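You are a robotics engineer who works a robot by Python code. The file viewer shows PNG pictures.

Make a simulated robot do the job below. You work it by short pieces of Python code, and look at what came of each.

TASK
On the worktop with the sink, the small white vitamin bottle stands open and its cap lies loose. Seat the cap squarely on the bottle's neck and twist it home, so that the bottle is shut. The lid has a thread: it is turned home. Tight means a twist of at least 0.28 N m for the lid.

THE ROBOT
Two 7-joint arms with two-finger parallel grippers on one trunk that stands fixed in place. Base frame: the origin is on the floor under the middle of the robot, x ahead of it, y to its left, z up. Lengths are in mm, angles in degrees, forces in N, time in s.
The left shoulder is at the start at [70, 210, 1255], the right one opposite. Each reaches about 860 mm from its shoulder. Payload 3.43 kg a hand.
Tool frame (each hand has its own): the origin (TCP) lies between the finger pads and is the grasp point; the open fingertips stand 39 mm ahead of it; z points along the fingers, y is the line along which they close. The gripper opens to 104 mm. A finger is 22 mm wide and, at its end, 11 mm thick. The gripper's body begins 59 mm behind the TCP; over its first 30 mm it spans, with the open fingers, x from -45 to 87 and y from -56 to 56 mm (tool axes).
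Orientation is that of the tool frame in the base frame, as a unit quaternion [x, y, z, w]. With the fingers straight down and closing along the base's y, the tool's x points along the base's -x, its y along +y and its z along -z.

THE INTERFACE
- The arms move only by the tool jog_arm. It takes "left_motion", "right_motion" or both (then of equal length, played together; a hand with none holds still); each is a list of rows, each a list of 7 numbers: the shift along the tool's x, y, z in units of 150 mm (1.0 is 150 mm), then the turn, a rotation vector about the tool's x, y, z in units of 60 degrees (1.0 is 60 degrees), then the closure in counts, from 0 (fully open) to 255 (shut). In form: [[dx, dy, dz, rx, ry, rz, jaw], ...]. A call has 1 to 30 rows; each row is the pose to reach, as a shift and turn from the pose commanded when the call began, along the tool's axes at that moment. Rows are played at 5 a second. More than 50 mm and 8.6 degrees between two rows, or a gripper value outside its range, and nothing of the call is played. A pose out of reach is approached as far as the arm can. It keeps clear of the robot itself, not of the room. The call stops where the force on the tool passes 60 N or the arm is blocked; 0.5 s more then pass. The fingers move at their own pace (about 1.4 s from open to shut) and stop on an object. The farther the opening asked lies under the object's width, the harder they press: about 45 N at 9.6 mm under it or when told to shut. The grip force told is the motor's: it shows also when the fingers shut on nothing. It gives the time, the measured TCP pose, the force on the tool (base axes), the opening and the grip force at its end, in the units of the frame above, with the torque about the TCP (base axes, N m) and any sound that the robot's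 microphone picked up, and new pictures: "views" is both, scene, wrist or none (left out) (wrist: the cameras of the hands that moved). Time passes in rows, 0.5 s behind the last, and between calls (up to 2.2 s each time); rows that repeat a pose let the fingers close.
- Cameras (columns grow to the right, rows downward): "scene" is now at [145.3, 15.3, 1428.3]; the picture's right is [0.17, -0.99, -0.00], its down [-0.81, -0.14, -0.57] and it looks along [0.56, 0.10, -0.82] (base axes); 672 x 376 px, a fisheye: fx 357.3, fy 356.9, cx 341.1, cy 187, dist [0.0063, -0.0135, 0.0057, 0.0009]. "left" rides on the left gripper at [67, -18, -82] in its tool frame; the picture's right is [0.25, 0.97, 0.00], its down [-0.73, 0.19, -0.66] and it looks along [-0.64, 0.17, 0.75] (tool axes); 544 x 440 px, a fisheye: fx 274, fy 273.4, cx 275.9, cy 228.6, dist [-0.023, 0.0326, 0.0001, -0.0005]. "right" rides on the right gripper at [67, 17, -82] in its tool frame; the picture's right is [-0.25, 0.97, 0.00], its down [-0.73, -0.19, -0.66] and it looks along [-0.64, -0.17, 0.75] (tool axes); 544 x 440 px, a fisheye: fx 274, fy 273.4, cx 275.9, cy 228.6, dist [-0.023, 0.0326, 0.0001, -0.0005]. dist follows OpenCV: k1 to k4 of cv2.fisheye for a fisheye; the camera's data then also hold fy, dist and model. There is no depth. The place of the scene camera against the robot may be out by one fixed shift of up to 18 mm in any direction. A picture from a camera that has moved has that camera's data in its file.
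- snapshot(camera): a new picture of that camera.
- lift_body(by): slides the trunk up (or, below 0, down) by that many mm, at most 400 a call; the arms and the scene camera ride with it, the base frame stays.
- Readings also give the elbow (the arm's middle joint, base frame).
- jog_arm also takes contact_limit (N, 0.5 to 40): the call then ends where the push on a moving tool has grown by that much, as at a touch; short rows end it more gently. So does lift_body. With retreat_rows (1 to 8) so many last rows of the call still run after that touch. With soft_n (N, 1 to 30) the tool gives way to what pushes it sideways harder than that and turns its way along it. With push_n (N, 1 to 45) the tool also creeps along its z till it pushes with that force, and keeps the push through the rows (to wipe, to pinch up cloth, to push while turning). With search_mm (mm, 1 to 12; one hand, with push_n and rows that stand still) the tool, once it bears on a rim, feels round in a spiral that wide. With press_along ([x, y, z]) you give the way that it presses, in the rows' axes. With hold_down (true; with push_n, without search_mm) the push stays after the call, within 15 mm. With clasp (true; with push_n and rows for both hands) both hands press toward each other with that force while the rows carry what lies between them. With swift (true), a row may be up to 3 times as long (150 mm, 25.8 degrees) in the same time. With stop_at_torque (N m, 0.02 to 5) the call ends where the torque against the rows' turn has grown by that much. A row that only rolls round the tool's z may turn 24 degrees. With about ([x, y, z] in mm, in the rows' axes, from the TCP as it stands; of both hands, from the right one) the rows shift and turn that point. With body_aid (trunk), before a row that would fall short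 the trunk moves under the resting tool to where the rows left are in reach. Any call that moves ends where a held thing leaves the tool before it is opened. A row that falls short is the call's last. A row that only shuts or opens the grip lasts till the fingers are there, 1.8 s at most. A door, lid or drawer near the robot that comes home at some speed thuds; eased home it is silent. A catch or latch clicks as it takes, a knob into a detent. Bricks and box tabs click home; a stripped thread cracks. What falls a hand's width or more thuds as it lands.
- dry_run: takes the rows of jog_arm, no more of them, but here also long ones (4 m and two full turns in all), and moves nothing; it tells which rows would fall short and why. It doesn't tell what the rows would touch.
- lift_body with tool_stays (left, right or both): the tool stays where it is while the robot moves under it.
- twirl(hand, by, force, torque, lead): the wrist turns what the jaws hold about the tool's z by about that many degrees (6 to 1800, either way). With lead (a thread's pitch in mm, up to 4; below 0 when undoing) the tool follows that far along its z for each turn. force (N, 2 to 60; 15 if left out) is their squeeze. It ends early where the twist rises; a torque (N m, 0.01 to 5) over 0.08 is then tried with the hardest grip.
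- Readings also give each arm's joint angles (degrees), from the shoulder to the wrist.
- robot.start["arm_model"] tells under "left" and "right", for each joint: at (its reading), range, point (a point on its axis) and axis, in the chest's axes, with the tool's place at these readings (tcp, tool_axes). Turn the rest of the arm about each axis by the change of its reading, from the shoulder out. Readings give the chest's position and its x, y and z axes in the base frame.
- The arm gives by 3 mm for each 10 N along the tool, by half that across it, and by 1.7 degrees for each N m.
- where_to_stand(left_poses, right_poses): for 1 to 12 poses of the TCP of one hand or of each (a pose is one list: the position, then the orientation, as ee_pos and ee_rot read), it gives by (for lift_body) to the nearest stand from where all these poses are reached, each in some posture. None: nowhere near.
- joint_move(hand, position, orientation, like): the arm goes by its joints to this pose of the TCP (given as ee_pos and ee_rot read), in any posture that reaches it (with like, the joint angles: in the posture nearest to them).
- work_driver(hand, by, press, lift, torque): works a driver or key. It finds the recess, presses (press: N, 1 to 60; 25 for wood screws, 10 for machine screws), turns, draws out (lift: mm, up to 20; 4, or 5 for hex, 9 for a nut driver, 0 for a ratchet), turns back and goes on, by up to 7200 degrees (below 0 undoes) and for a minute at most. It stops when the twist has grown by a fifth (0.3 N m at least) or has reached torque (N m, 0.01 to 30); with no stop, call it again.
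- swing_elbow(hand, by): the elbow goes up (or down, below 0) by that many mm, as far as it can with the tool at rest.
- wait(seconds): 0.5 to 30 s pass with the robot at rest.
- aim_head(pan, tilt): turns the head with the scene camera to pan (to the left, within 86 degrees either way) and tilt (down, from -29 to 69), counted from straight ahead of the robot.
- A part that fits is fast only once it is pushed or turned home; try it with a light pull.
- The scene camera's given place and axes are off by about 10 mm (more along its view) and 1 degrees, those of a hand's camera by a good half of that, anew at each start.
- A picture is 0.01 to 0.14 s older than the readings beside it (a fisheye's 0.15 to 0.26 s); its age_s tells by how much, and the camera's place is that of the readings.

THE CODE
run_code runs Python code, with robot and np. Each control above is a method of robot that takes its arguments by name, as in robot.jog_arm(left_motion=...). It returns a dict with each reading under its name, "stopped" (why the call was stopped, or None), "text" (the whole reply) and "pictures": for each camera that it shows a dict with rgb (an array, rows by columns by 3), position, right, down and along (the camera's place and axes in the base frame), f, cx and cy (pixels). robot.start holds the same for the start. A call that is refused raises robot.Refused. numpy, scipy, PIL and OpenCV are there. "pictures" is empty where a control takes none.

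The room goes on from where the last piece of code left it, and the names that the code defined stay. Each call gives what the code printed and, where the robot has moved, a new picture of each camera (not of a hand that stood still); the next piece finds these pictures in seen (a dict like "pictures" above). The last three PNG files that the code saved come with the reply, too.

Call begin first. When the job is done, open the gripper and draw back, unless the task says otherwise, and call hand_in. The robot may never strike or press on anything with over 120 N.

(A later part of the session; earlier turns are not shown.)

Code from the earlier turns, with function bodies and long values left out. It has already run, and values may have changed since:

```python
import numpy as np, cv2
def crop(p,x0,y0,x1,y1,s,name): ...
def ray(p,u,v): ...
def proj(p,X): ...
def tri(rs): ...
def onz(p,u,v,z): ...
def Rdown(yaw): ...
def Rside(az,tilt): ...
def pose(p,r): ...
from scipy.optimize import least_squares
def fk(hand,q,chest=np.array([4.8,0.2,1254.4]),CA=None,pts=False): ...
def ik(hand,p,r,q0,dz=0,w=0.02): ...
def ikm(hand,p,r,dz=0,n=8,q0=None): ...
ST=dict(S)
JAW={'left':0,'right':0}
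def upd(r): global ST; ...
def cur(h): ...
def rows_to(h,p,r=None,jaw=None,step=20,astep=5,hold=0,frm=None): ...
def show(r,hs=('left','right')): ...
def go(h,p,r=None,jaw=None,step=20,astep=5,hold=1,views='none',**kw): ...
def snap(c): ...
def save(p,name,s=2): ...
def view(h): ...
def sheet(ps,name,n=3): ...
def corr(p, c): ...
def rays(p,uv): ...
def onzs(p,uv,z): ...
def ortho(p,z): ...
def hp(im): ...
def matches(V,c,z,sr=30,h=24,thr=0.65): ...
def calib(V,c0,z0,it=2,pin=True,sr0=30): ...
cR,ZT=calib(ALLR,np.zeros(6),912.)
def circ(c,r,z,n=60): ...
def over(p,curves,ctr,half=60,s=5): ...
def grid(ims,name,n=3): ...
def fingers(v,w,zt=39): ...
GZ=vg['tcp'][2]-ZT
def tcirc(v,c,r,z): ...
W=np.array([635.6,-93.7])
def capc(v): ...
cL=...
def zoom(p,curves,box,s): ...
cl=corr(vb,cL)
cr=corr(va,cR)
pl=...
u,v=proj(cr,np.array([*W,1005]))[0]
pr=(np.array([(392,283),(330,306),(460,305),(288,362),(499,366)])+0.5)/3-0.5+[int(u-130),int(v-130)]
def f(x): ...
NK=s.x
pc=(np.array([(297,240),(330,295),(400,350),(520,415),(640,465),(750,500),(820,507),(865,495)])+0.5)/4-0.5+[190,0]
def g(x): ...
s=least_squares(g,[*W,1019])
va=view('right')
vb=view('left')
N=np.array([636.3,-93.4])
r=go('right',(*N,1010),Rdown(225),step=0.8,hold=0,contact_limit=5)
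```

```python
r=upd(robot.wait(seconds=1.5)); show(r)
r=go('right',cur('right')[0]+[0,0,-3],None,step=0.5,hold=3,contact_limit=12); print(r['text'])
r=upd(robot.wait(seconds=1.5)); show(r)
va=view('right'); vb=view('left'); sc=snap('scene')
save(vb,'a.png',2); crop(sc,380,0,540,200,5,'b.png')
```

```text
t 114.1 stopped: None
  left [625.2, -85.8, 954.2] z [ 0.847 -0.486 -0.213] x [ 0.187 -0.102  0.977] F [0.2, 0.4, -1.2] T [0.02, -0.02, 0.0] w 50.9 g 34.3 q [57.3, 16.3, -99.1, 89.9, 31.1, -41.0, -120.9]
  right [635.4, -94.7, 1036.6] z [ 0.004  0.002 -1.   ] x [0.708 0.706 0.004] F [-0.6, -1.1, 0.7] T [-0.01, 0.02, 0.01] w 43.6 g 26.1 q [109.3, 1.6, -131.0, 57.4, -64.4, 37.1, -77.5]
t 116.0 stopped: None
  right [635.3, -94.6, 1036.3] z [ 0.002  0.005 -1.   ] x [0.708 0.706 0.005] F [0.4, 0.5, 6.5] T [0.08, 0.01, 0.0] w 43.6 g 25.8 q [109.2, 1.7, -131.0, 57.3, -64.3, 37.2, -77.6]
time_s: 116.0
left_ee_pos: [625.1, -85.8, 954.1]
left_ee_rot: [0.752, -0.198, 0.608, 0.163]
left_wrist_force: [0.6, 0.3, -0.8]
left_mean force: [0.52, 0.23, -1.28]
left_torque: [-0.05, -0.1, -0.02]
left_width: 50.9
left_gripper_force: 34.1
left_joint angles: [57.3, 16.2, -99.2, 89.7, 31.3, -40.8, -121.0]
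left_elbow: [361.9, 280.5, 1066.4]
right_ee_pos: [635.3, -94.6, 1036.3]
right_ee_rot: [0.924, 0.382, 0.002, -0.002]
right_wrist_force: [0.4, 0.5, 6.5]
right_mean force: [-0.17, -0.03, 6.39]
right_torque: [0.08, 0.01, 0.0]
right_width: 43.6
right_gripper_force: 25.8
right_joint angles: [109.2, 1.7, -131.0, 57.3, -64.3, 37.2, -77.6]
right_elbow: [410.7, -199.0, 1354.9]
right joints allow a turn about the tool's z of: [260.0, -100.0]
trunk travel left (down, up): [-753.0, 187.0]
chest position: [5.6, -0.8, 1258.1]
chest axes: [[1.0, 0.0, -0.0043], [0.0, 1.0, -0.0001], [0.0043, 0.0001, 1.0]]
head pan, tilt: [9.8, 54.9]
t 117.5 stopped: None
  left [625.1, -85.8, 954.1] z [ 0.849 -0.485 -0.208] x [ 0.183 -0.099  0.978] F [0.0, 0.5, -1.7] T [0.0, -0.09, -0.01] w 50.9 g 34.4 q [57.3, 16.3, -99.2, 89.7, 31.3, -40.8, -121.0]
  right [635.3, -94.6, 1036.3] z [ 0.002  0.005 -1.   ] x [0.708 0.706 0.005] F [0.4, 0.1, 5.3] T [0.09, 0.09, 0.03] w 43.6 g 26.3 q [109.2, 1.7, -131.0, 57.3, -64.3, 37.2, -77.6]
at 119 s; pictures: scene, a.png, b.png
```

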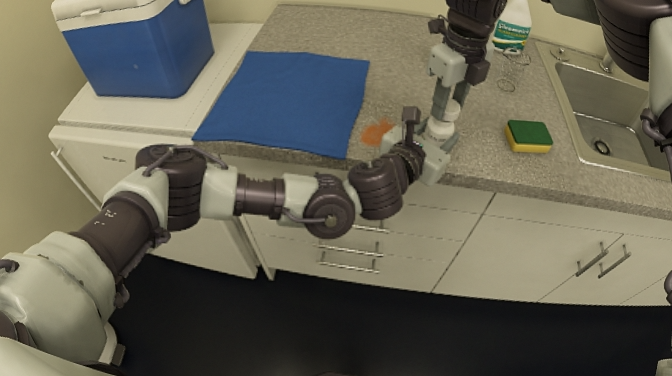

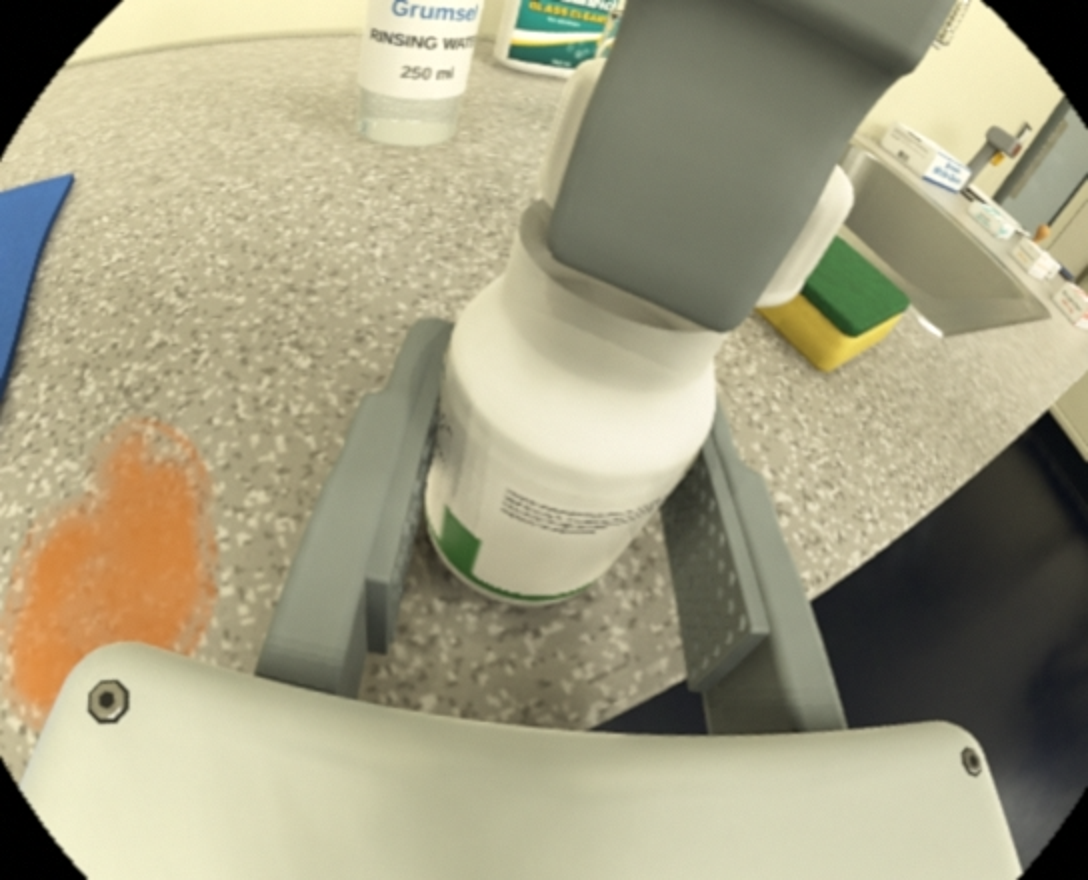

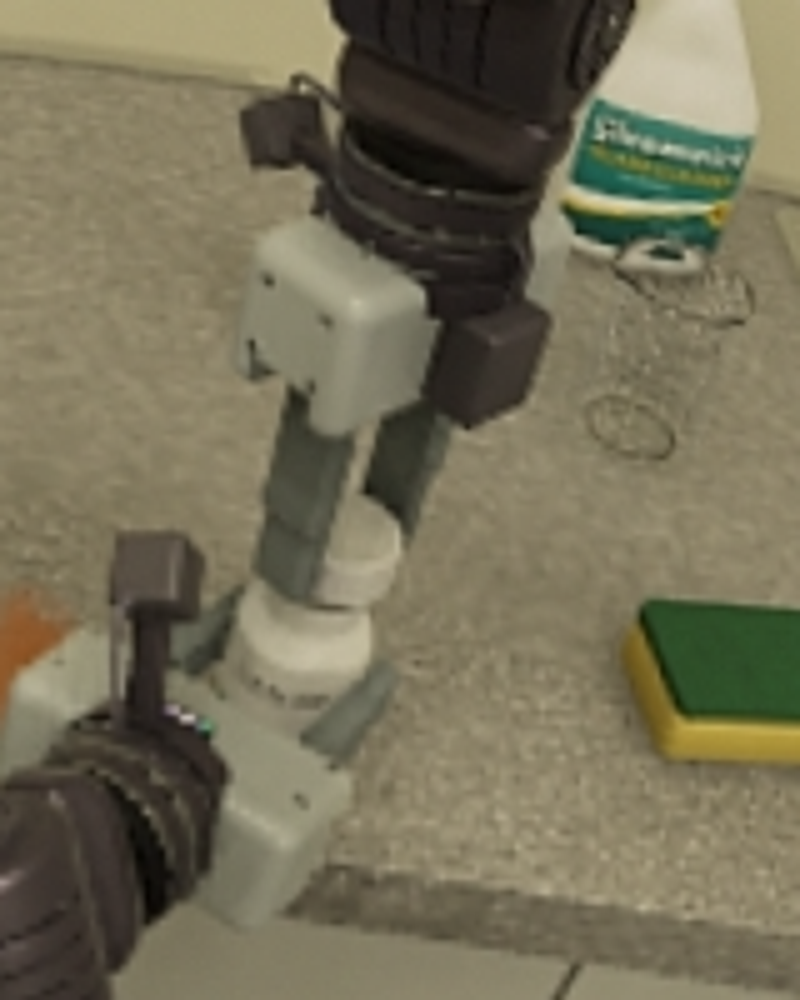

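```python
r=go('right',(*N,1043),None,step=3,hold=1)
r=go('right',(*N,1043),Rdown(160),astep=8,hold=2)
r=go('right',(*N,1041),Rdown(160),hold=3)
r=go('right',(*N,1022),Rdown(160),step=0.7,hold=0,contact_limit=4)
va=view('right'); vb=view('left'); show(ST)
grid([zoom(corr(va,cR),[],(170,80,380,290),4),zoom(corr(vb,cL),[],(230,0,440,210),4)],'a.png',2)
```

```text
t 119.6 stopped: None
  right [636.6, -93.5, 1040.8] z [ 0.003  0.003 -1.   ] x [0.708 0.706 0.004] F [-0.8, 0.1, 0.4] T [0.03, 0.0, -0.02] w 43.6 g 26.1 q [109.5, 1.1, -131.2, 56.8, -64.6, 37.7, -77.7]
t 122.0 stopped: None
  right [637.3, -93.4, 1042.9] z [-0.007 -0.003 -1.   ] x [ 0.941 -0.337 -0.005] F [0.2, -0.4, -0.1] T [-0.02, 0.0, -0.01] w 43.6 g 26.2 q [105.8, 0.8, -122.8, 49.7, -75.1, 32.9, -21.7]
t 122.8 stopped: None
  right [636.0, -92.9, 1040.6] z [ 0.002 -0.    -1.   ] x [ 0.938 -0.347  0.002] F [0.4, -0.2, 0.1] T [0.02, 0.01, 0.02] w 43.6 g 26.4 q [105.8, 1.7, -121.6, 51.3, -74.9, 31.2, -20.3]
t 125.6 stopped: stopped in row 11 (right hand): the force on the tool changed by as much as was asked; the commanded pose now lies on the row's line, as far along as the tool got
  right [635.8, -92.6, 1036.7] z [ 0.004  0.001 -1.   ] x [ 0.938 -0.347  0.004] F [-0.9, -0.2, 0.1] T [-0.02, -0.01, 0.02] w 43.6 g 26.1 q [105.3, 2.0, -121.4, 51.7, -74.5, 30.6, -20.1]
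t 126.6 stopped: None
  left [625.2, -85.9, 954.2] z [ 0.847 -0.487 -0.214] x [ 0.188 -0.103  0.977] F [-0.5, -0.6, 0.4] T [-0.04, 0.0, 0.02] w 50.9 g 34.1 q [57.2, 16.2, -99.2, 89.6, 31.3, -40.8, -120.9]
  right [635.8, -92.8, 1037.0] z [ 0.004  0.001 -1.   ] x [ 0.939 -0.344  0.004] F [0.3, -0.1, 0.3] T [-0.01, -0.01, -0.03] w 43.6 g 26.1 q [105.3, 2.0, -121.4, 51.7, -74.5, 30.5, -20.1]
at 127 s; pictures: scene, right, a.png
```

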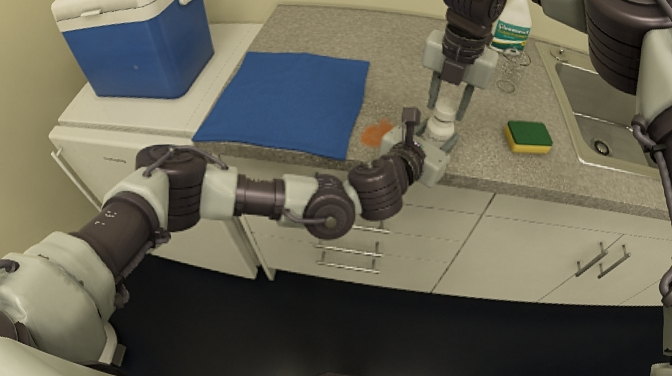

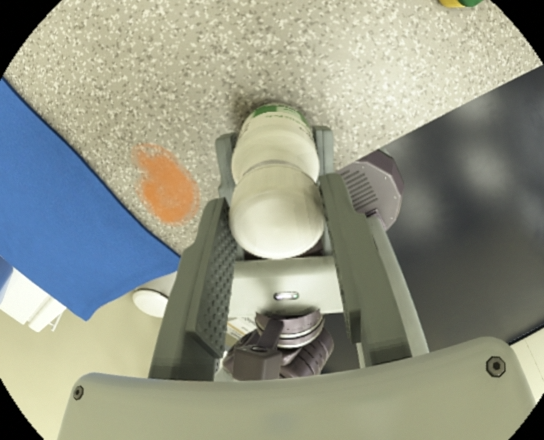

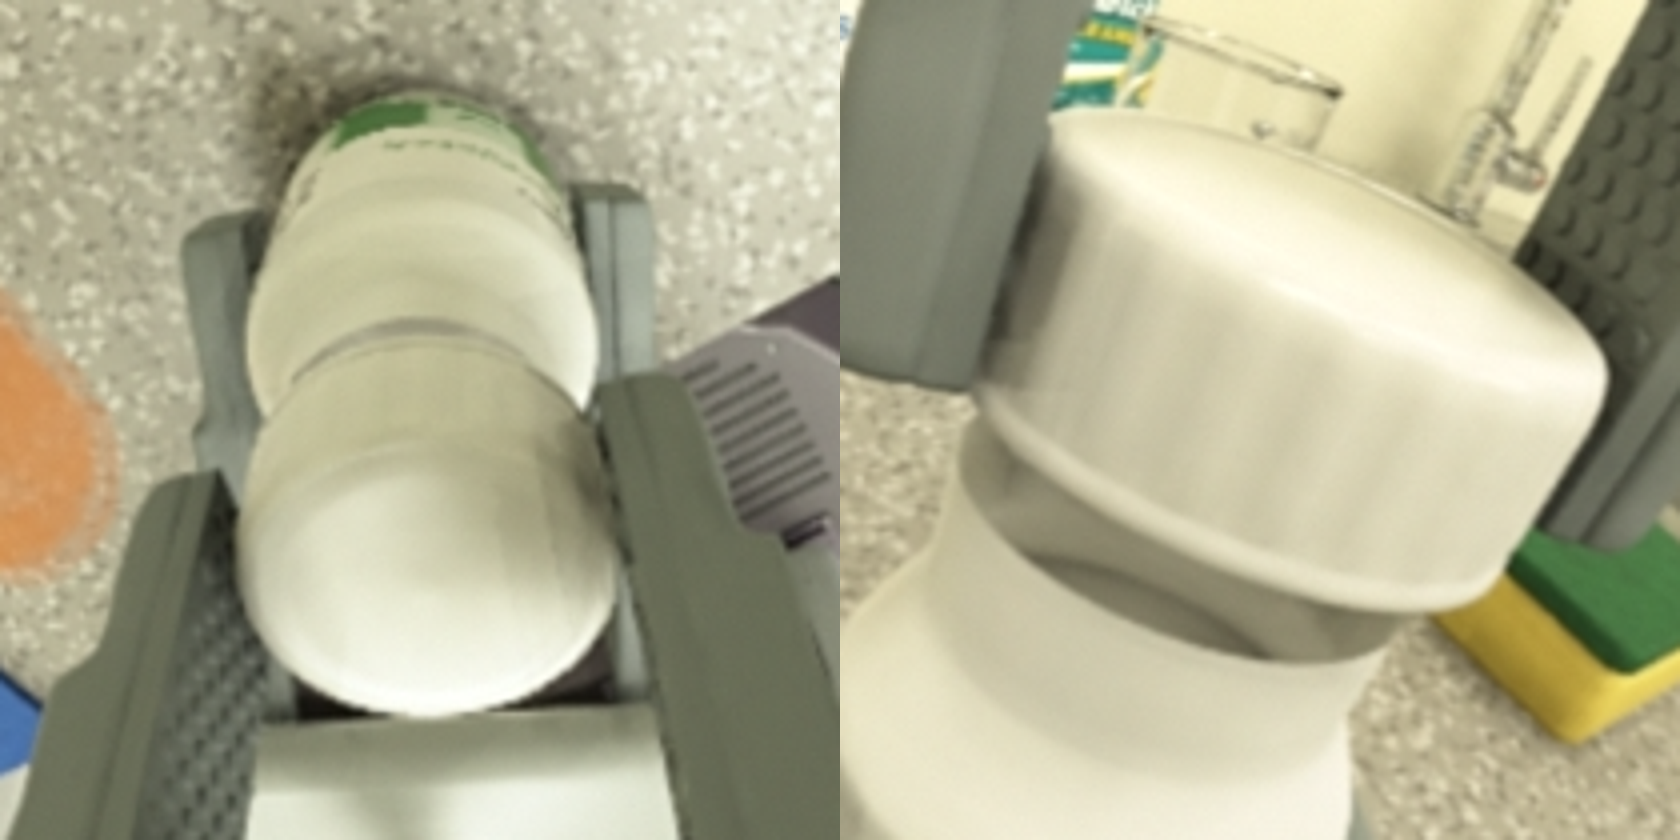

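```python
r=upd(robot.jog_arm(right_motion=[[0,0,0,0,0,0,JAW['right']]]*5,push_n=10,search_mm=4,views='none')); print(r['text'])
va=view('right'); vb=view('left'); show(ST)
grid([zoom(corr(va,cR),[],(170,80,380,290),4),zoom(corr(vb,cL),[],(230,0,440,210),4)],'a.png',2)
```

```text
time_s: 144.7
left_ee_pos: [624.4, -86.8, 956.0]
left_ee_rot: [0.75, -0.199, 0.609, 0.163]
left_wrist_force: [-2.0, -2.6, -1.4]
left_mean force: [-0.99, -1.07, -1.04]
left_torque: [0.11, -0.09, 0.03]
left_width: 50.9
left_gripper_force: 26.7
left_joint angles: [57.0, 16.1, -99.5, 89.4, 32.1, -40.5, -121.6]
left_elbow: [358.0, 277.9, 1066.2]
right_ee_pos: [636.5, -92.2, 1025.8]
right_ee_rot: [0.985, -0.171, 0.001, -0.002]
right_wrist_force: [2.6, 0.8, 7.9]
right_mean force: [1.04, 0.79, 7.45]
right_torque: [0.0, 0.04, -0.04]
right_width: 43.6
right_gripper_force: 26.3
right_joint angles: [103.9, 2.4, -120.4, 51.7, -74.2, 28.9, -20.5]
right_elbow: [418.8, -198.7, 1330.4]
right joints allow a turn about the tool's z of: [200.0, -170.0]
the right tool went since the first touch: [-0.5, 0.2, -0.1]
trunk travel left (down, up): [-755.0, 185.0]
chest position: [5.9, 1.2, 1258.8]
chest axes: [[1.0, -0.0001, -0.0042], [0.0001, 1.0, -0.0002], [0.0042, 0.0002, 1.0]]
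head pan, tilt: [9.8, 54.9]
t 145.7 stopped: None
  left [624.2, -86.7, 956.0] z [ 0.848 -0.488 -0.205] x [ 0.178 -0.101  0.979] F [-3.5, -0.8, 1.0] T [0.16, 0.05, -0.08] w 50.9 g 27.0 q [57.0, 16.1, -99.5, 89.5, 32.0, -40.6, -121.5]
  right [636.3, -92.1, 1025.8] z [ 0.003  0.004 -1.   ] x [ 0.942 -0.335  0.001] F [2.0, 2.3, 9.7] T [-0.01, -0.02, 0.01] w 43.6 g 26.4 q [103.9, 2.3, -120.5, 51.6, -74.2, 29.0, -20.7]
at 146 s; pictures: scene, right, a.png
```

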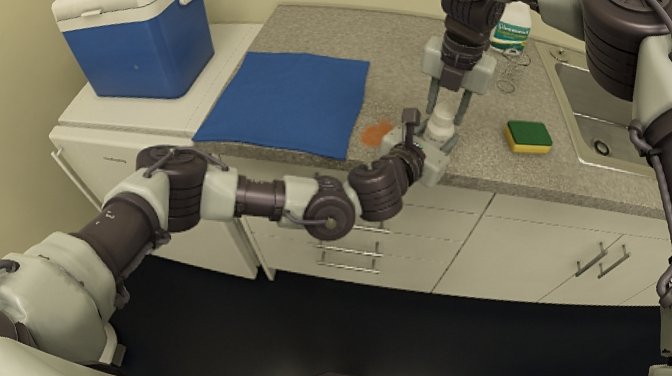

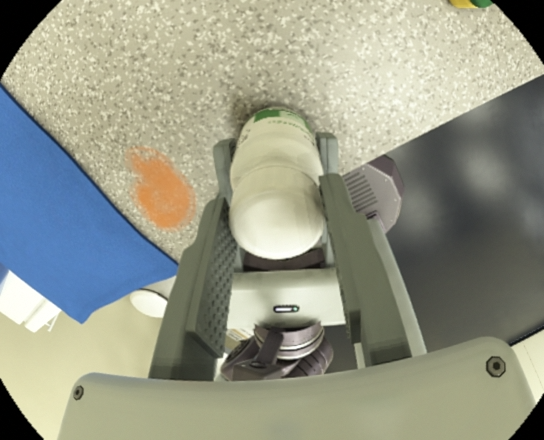

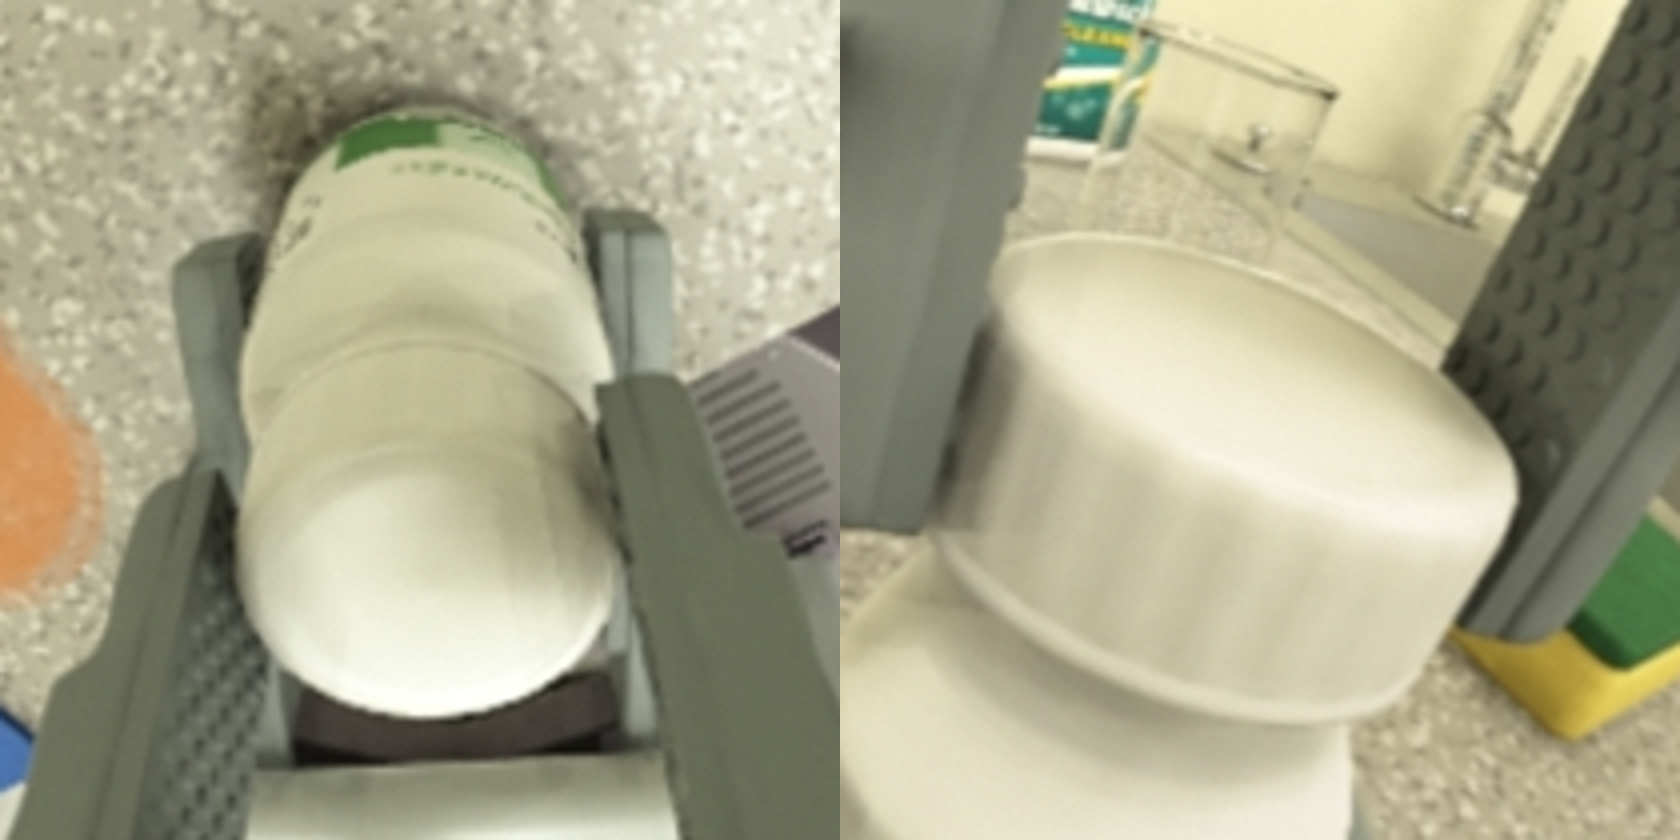

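```python
r=upd(robot.jog_arm(left_motion=[[0,0,0,0,0,0,162]]*3,views='none')); JAW['left']=162; show(r,('left',))
r=upd(robot.jog_arm(right_motion=[[0,0,0,0,0,0,178]]*3,views='none')); JAW['right']=178; show(r)
def yaw(): 
    x=cur('right')[1].apply([1,0,0.]); return (np.degrees(np.arctan2(x[1],x[0]))-180+90)%360-90
def turn(deg,step=4,push=8,tq=0.3):
    n=int(np.ceil(abs(deg)/step)); y0=yaw()
    rows=[[0,0,0,0,0,deg*i/n/60,JAW['right']] for i in range(1,n+1)]
    kw={'push_n':push} if push else {}
    r=upd(robot.jog_arm(right_motion=rows,stop_at_torque=tq,views='none',**kw)); show(r); print('turned',y0-yaw(),'yaw',yaw())
    for l in r['text'].split('\n'):
        if 'sound' in l or 'heard' in l or 'micro' in l: print(l)
    return r
r=turn(50)
r=turn(50)
va=view('right'); vb=view('left')
grid([zoom(corr(va,cR),[],(170,80,380,290),4),zoom(corr(vb,cL),[],(200,20,480,300),3)],'a.png',2)
```

```text
t 146.4 stopped: None
  left [624.3, -86.7, 956.0] z [ 0.848 -0.486 -0.211] x [ 0.183 -0.104  0.978] F [-2.5, -1.8, -2.2] T [0.03, -0.27, 0.03] w 50.9 g 43.8 q [57.1, 16.2, -99.4, 89.6, 31.6, -40.7, -121.3]
t 147.2 stopped: None
  left [624.2, -86.6, 956.0] z [ 0.848 -0.485 -0.214] x [ 0.186 -0.106  0.977] F [-3.6, -1.9, -2.6] T [0.13, -0.07, -0.04] w 50.9 g 43.7 q [57.2, 16.3, -99.3, 89.7, 31.4, -40.8, -121.3]
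  right [636.5, -92.0, 1025.7] z [ 0.001  0.006 -1.   ] x [ 0.942 -0.335 -0.001] F [3.0, 1.4, 5.7] T [0.03, -0.06, -0.03] w 43.6 g 43.9 q [103.9, 2.3, -120.5, 51.5, -74.2, 29.1, -20.7]
t 150.3 stopped: None
  left [624.4, -86.4, 956.1] z [ 0.847 -0.486 -0.216] x [ 0.189 -0.105  0.976] F [-3.4, -0.7, -1.3] T [0.05, 0.02, -0.04] w 50.9 g 44.0 q [57.2, 16.4, -99.2, 89.8, 31.0, -40.8, -120.9]
  right [634.8, -93.4, 1024.8] z [ 0.004 -0.001 -1.   ] x [ 0.345 -0.938  0.002] F [2.2, -0.1, 5.6] T [0.0, -0.04, 0.03] w 43.6 g 43.8 q [99.9, 2.8, -108.9, 46.0, -83.1, 19.4, 22.6]
turned 50.21236819378419 yaw 110.20351231673544
t 153.3 stopped: None
  left [624.9, -85.9, 954.3] z [ 0.845 -0.489 -0.219] x [ 0.191 -0.107  0.976] F [-1.3, 0.3, -2.5] T [0.14, 0.04, -0.07] w 50.9 g 43.8 q [57.3, 16.3, -99.0, 89.7, 30.5, -40.9, -120.6]
  right [634.3, -93.6, 1023.2] z [ 0.004  0.    -1.   ] x [-0.496 -0.868 -0.002] F [0.5, 0.6, 8.3] T [0.04, 0.06, 0.02] w 43.6 g 44.3 q [98.8, 2.8, -105.7, 44.5, -85.1, 16.6, 71.0]
turned 49.946048955211666 yaw 60.257463361523776
at 154 s; pictures: scene, right, a.png
```

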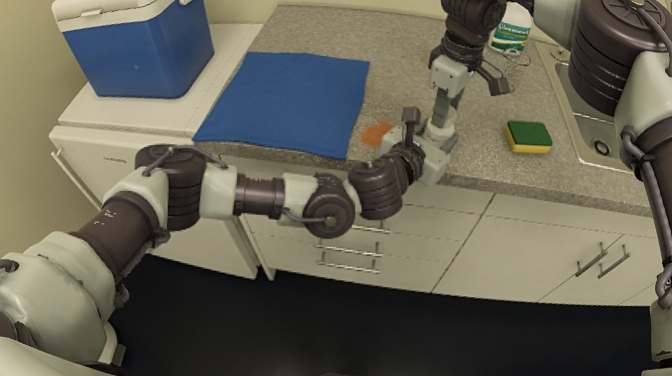

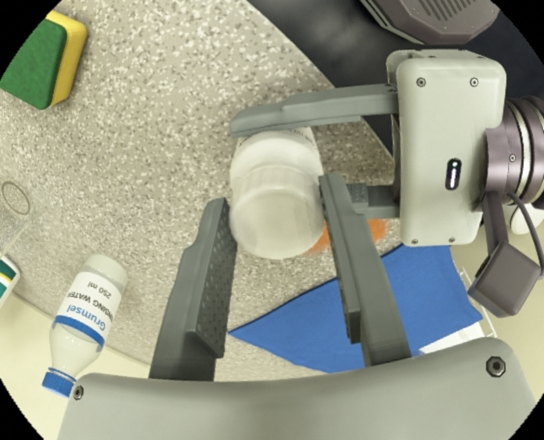

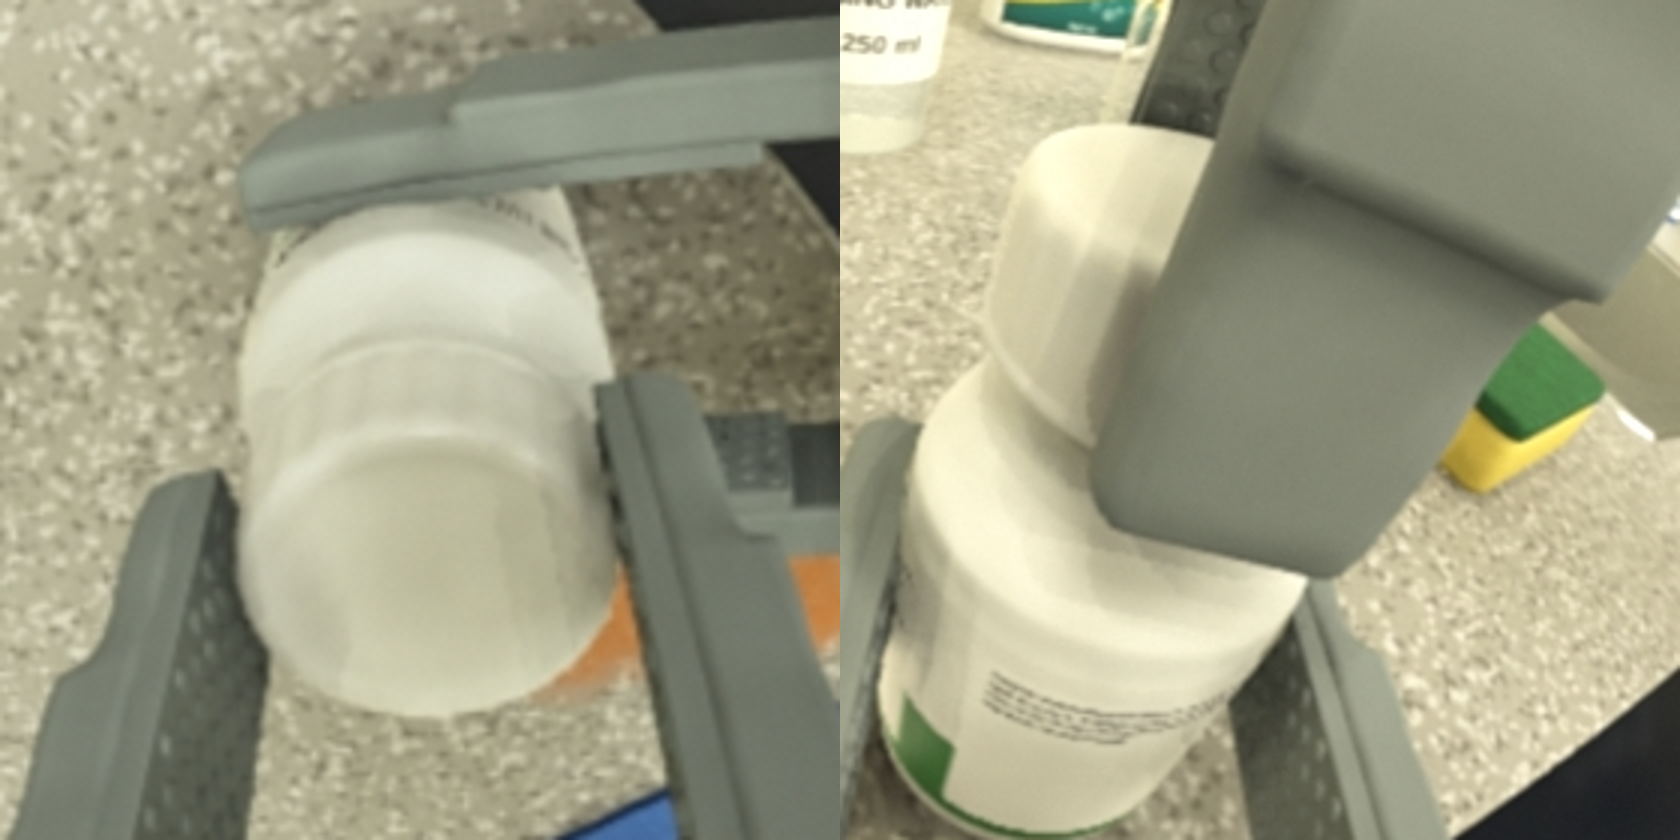

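```python
def regrip(y,c):
    z=cur('right')[0][2]
    r=upd(robot.jog_arm(right_motion=[[0,0,0,0,0,0,122]]*3,views='none')); JAW['right']=122; show(r)
    go('right',(*c,z+1),Rdown((yaw()+y)/2),astep=8,hold=0,contact_limit=6)
    go('right',(*c,z+1),Rdown(y),astep=8,hold=2,contact_limit=6)
    go('right',(*c,z),Rdown(y),hold=2)
regrip(230,(635.3,-93.3))
va=view('right'); vb=view('left')
grid([zoom(corr(va,cR),capc(va),(170,80,380,290),4),zoom(corr(vb,cL),[],(200,20,480,300),3)],'a.png',2)
```

```text
t 156.5 stopped: None
  left [625.5, -85.7, 953.9] z [ 0.846 -0.488 -0.216] x [ 0.191 -0.102  0.976] F [-0.1, 0.3, -1.2] T [0.02, -0.02, -0.01] w 50.9 g 43.7 q [57.2, 16.3, -99.0, 89.7, 30.8, -40.9, -120.7]
  right [633.8, -94.1, 1023.2] z [ 0.004 -0.002 -1.   ] x [-0.502 -0.865  0.   ] F [0.5, -0.1, -0.2] T [0.03, 0.0, 0.02] w 54.5 g 0.0 q [99.0, 3.2, -105.9, 45.7, -85.0, 16.7, 72.3]
t 159.9 stopped: None
  right [636.6, -93.4, 1022.5] z [-0.005  0.004 -1.   ] x [ 0.82  -0.572 -0.006] F [0.7, 0.2, -0.5] T [-0.01, -0.01, 0.0] w 54.5 g 0.1 q [107.2, 1.2, -130.1, 55.9, -65.0, 36.0, 1.6]
t 162.8 stopped: None
  right [633.8, -92.3, 1022.4] z [ 0.007 -0.001 -1.   ] x [0.643 0.765 0.004] F [0.6, -0.5, -0.4] T [0.04, -0.01, -0.02] w 54.5 g 0.1 q [107.8, 1.8, -130.8, 58.5, -63.0, 35.0, -80.9]
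t 163.7 stopped: None
  right [634.7, -92.3, 1023.4] z [-0.005 -0.004 -1.   ] x [ 0.642  0.767 -0.006] F [0.2, -0.6, 0.8] T [0.01, 0.0, 0.02] w 54.5 g 0.1 q [107.6, 0.9, -131.8, 56.6, -63.3, 36.8, -82.0]
at 165 s; pictures: scene, right, a.png
```

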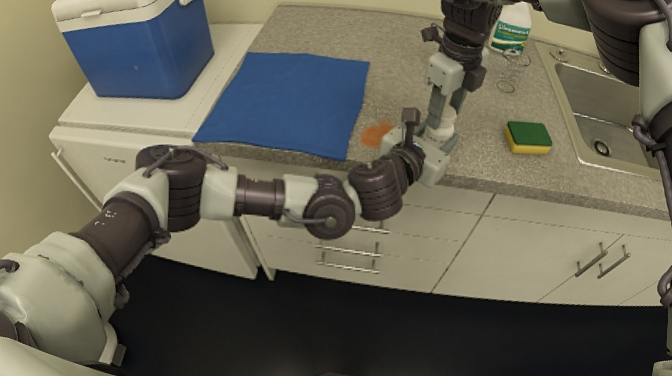

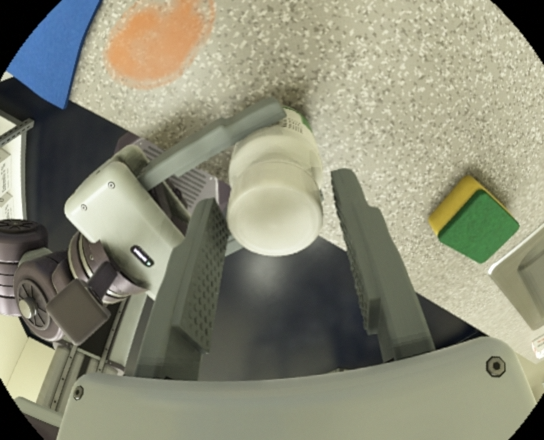

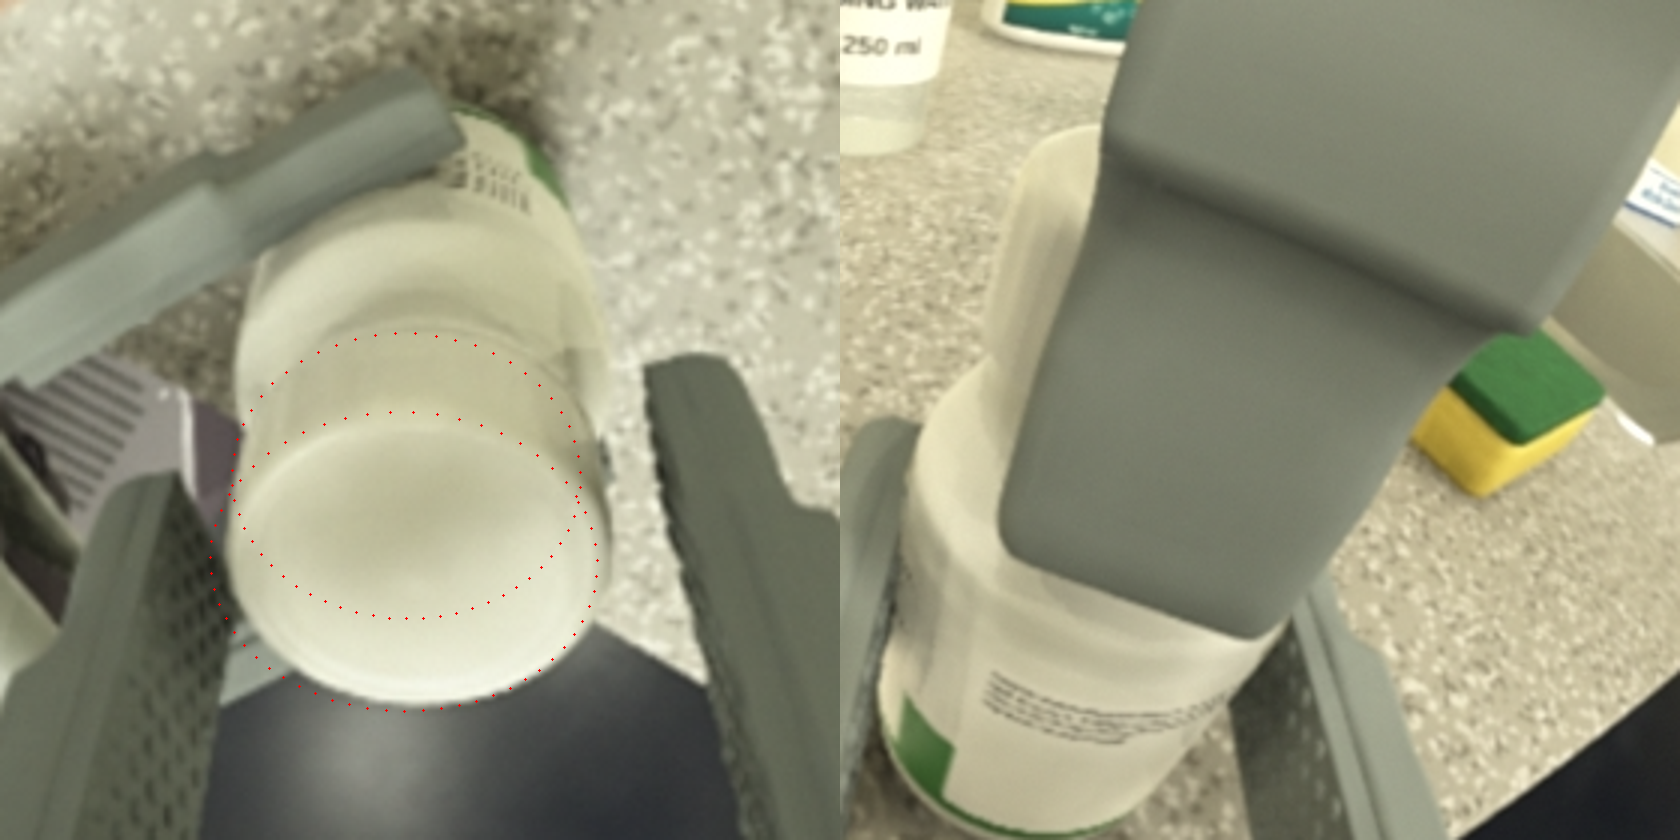

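```python
go('right',(636.3,-92.8,1023),Rdown(230),hold=2)
def grip():
    r=upd(robot.jog_arm(right_motion=[[0,0,0,0,0,0,j] for j in (140,152,178,178,178)],views='none')); JAW['right']=178; show(r)
grip()
for i in range(3):
    r=turn(55,step=3,tq=0.3)
    if r['stopped']: break
```

```text
t 165.4 stopped: None
  right [637.3, -93.4, 1023.3] z [ 0.004 -0.    -1.   ] x [0.642 0.767 0.003] F [0.1, 0.0, -0.2] T [0.0, -0.01, 0.01] w 54.5 g 0.1 q [107.6, 1.2, -131.5, 57.0, -63.0, 36.1, -81.8]
t 167.4 stopped: None
  left [625.9, -85.8, 954.1] z [ 0.849 -0.483 -0.212] x [ 0.187 -0.1    0.977] F [2.1, -2.0, -0.3] T [0.02, 0.17, 0.06] w 50.9 g 43.0 q [57.1, 16.1, -99.2, 89.4, 31.3, -40.7, -120.9]
  right [636.9, -93.6, 1023.1] z [-0.003  0.005 -1.   ] x [0.642 0.767 0.003] F [-1.7, 1.1, -1.0] T [0.1, 0.02, -0.02] w 43.2 g 41.0 q [107.4, 1.2, -131.6, 56.7, -63.0, 36.6, -82.1]
t 171.6 stopped: None
  left [626.0, -85.8, 954.0] z [ 0.847 -0.487 -0.214] x [ 0.185 -0.106  0.977] F [5.2, -2.2, -2.2] T [0.1, 0.11, -0.08] w 50.6 g 42.9 q [57.1, 16.1, -99.2, 89.0, 30.9, -40.4, -120.8]
  right [637.0, -93.2, 1021.8] z [-0.006  0.008 -1.   ] x [ 0.997 -0.082 -0.006] F [-5.5, 2.2, 9.6] T [-0.03, 0.11, 0.04] w 43.2 g 40.9 q [102.4, 1.7, -119.2, 48.4, -76.0, 28.5, -38.2]
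turned 54.753077420213856 yaw 175.30108473844416
t 175.8 stopped: None
  left [625.9, -85.9, 953.9] z [ 0.849 -0.485 -0.209] x [ 0.18  -0.107  0.978] F [3.7, -2.5, -1.7] T [0.17, -0.09, -0.04] w 50.6 g 43.3 q [57.1, 16.0, -99.4, 88.9, 31.5, -40.3, -121.3]
  right [636.9, -93.0, 1021.3] z [-0.003  0.006 -1.   ] x [ 0.502 -0.865 -0.007] F [-3.8, 2.7, 7.2] T [-0.13, 0.35, 0.06] w 43.2 g 41.2 q [98.2, 1.7, -106.5, 41.3, -85.2, 17.8, 9.1]
turned 55.145961105965426 yaw 120.15512363247873
t 180.7 stopped: stopped in row 19 (right hand): the torque grew by the amount asked; the commanded pose is now the measured one
  left [626.0, -86.0, 953.8] z [ 0.848 -0.49  -0.203] x [ 0.175 -0.104  0.979] F [1.2, -0.4, -0.1] T [0.06, -0.02, 0.06] w 50.6 g 42.8 q [57.0, 16.1, -99.6, 89.0, 32.0, -39.8, -121.6]
  right [637.4, -92.9, 1020.8] z [-0.007  0.003 -1.   ] x [-0.351 -0.937 -0.   ] F [0.0, -0.3, -0.1] T [-0.01, 0.04, -0.1] w 43.2 g 40.9 q [98.3, 1.8, -106.8, 41.9, -85.0, 18.0, 60.2]
turned 50.677900307100316 yaw 69.47722332537842
at 181 s; pictures: scene, right
```

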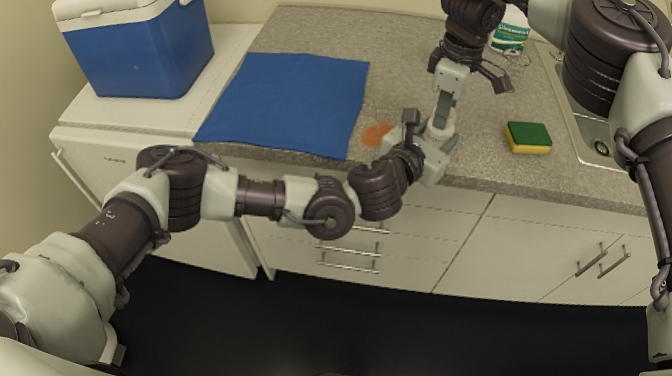

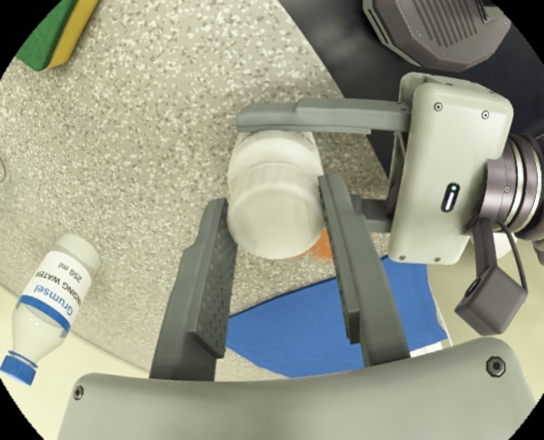

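```python
regrip(165,(636.4,-93.0))
vb0=view('left')
grip()
log=[]
for i in range(14):
    r=upd(robot.jog_arm(right_motion=[[0,0,0,0,0,0.35/60,178],[0,0,0,0,0,0.7/60,178],[0,0,0,0,0,0.7/60,178]],views='none'))
    T=[r['right_torque'][2]];TL=[r['left_torque'][2]]
    for k in range(2):
        r=upd(robot.wait(seconds=0.5)); T.append(r['right_torque'][2]); TL.append(r['left_torque'][2])
    print(i,round(yaw(),2),r['right_ee_pos'],r['right_wrist_force'],T,TL,[l for l in r['text'].split('\n') if 'sound' in l])
    if np.mean(T)>0.37: break
vb1=view('left'); show(ST)
grid([zoom(corr(v,cL),[],(200,40,460,320),3) for v in (vb0,vb1)],'a.png',2)
```

```text
t 182.3 stopped: None
  left [625.9, -86.0, 953.8] z [ 0.846 -0.493 -0.204] x [ 0.176 -0.104  0.979] F [0.1, 0.4, 0.0] T [-0.03, -0.01, 0.0] w 50.6 g 42.8 q [57.1, 16.2, -99.5, 89.0, 31.7, -39.6, -121.3]
  right [636.7, -93.2, 1020.9] z [-0.007  0.007 -1.   ] x [-0.341 -0.94  -0.004] F [-0.6, 0.9, -0.3] T [0.0, -0.04, 0.0] w 54.0 g 0.0 q [98.4, 2.0, -106.7, 42.3, -85.0, 17.9, 60.0]
t 184.1 stopped: None
  right [633.7, -92.1, 1021.9] z [ 0.01  -0.003 -1.   ] x [ 0.459 -0.888  0.008] F [-0.3, -0.5, -0.4] T [0.0, -0.03, 0.03] w 54.0 g 0.0 q [105.1, 2.5, -124.6, 55.4, -69.3, 30.6, 26.9]
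t 186.6 stopped: None
  right [637.9, -93.4, 1021.6] z [-0.002  0.    -1.   ] x [ 0.967 -0.256 -0.002] F [1.1, 0.1, -0.3] T [-0.01, -0.01, 0.01] w 54.0 g 0.0 q [106.8, 1.1, -130.4, 55.5, -64.7, 35.8, -18.7]
t 187.3 stopped: None
  right [635.7, -94.1, 1020.6] z [-0.004 -0.001 -1.   ] x [ 0.964 -0.266 -0.004] F [-0.4, -0.1, 0.8] T [0.02, -0.02, 0.0] w 54.0 g 0.2 q [106.7, 1.3, -130.2, 55.6, -64.9, 35.6, -18.2]
t 189.8 stopped: None
  left [625.7, -86.2, 953.8] z [ 0.844 -0.496 -0.203] x [ 0.174 -0.104  0.979] F [0.4, -1.4, -0.4] T [-0.02, 0.04, -0.03] w 50.6 g 43.2 q [57.1, 16.2, -99.5, 89.0, 31.5, -39.5, -121.2]
  right [636.0, -93.7, 1020.5] z [-0.004 -0.001 -1.   ] x [ 0.965 -0.262 -0.004] F [-0.5, 0.6, 1.5] T [-0.02, -0.01, 0.04] w 43.6 g 41.7 q [106.6, 1.0, -130.5, 55.1, -64.9, 36.0, -18.6]
0 164.49 [637.5, -93.4, 1021.7] [-0.9, 0.1, -0.1] [0.15, 0.13, 0.12] [-0.11, -0.15, -0.11] []
1 164.13 [637.4, -92.9, 1021.7] [-0.5, -1.7, 1.4] [0.35, 0.32, 0.33] [-0.33, -0.31, -0.32] []
2 163.32 [637.3, -93.7, 1021.6] [0.3, -1.3, 2.8] [0.36, 0.38, 0.37] [-0.34, -0.37, -0.37] []
3 162.75 [637.4, -93.7, 1021.5] [0.1, -1.6, 2.1] [0.41, 0.4, 0.42] [-0.35, -0.35, -0.34] []
t 197.3 stopped: None
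  left [625.4, -86.2, 953.7] z [ 0.844 -0.497 -0.204] x [ 0.176 -0.103  0.979] F [0.8, 2.3, -2.0] T [-0.06, 0.0, -0.33] w 50.6 g 43.0 q [57.1, 16.3, -99.5, 89.0, 31.5, -39.3, -121.1]
  right [637.3, -93.7, 1021.5] z [-0.007 -0.005 -1.   ] x [ 0.955 -0.297 -0.005] F [-0.2, -1.1, 2.0] T [-0.04, 0.0, 0.38] w 43.6 g 41.9 q [106.4, 0.9, -130.0, 54.8, -65.6, 35.8, -17.0]
at 197 s; pictures: scene, right, a.png
```

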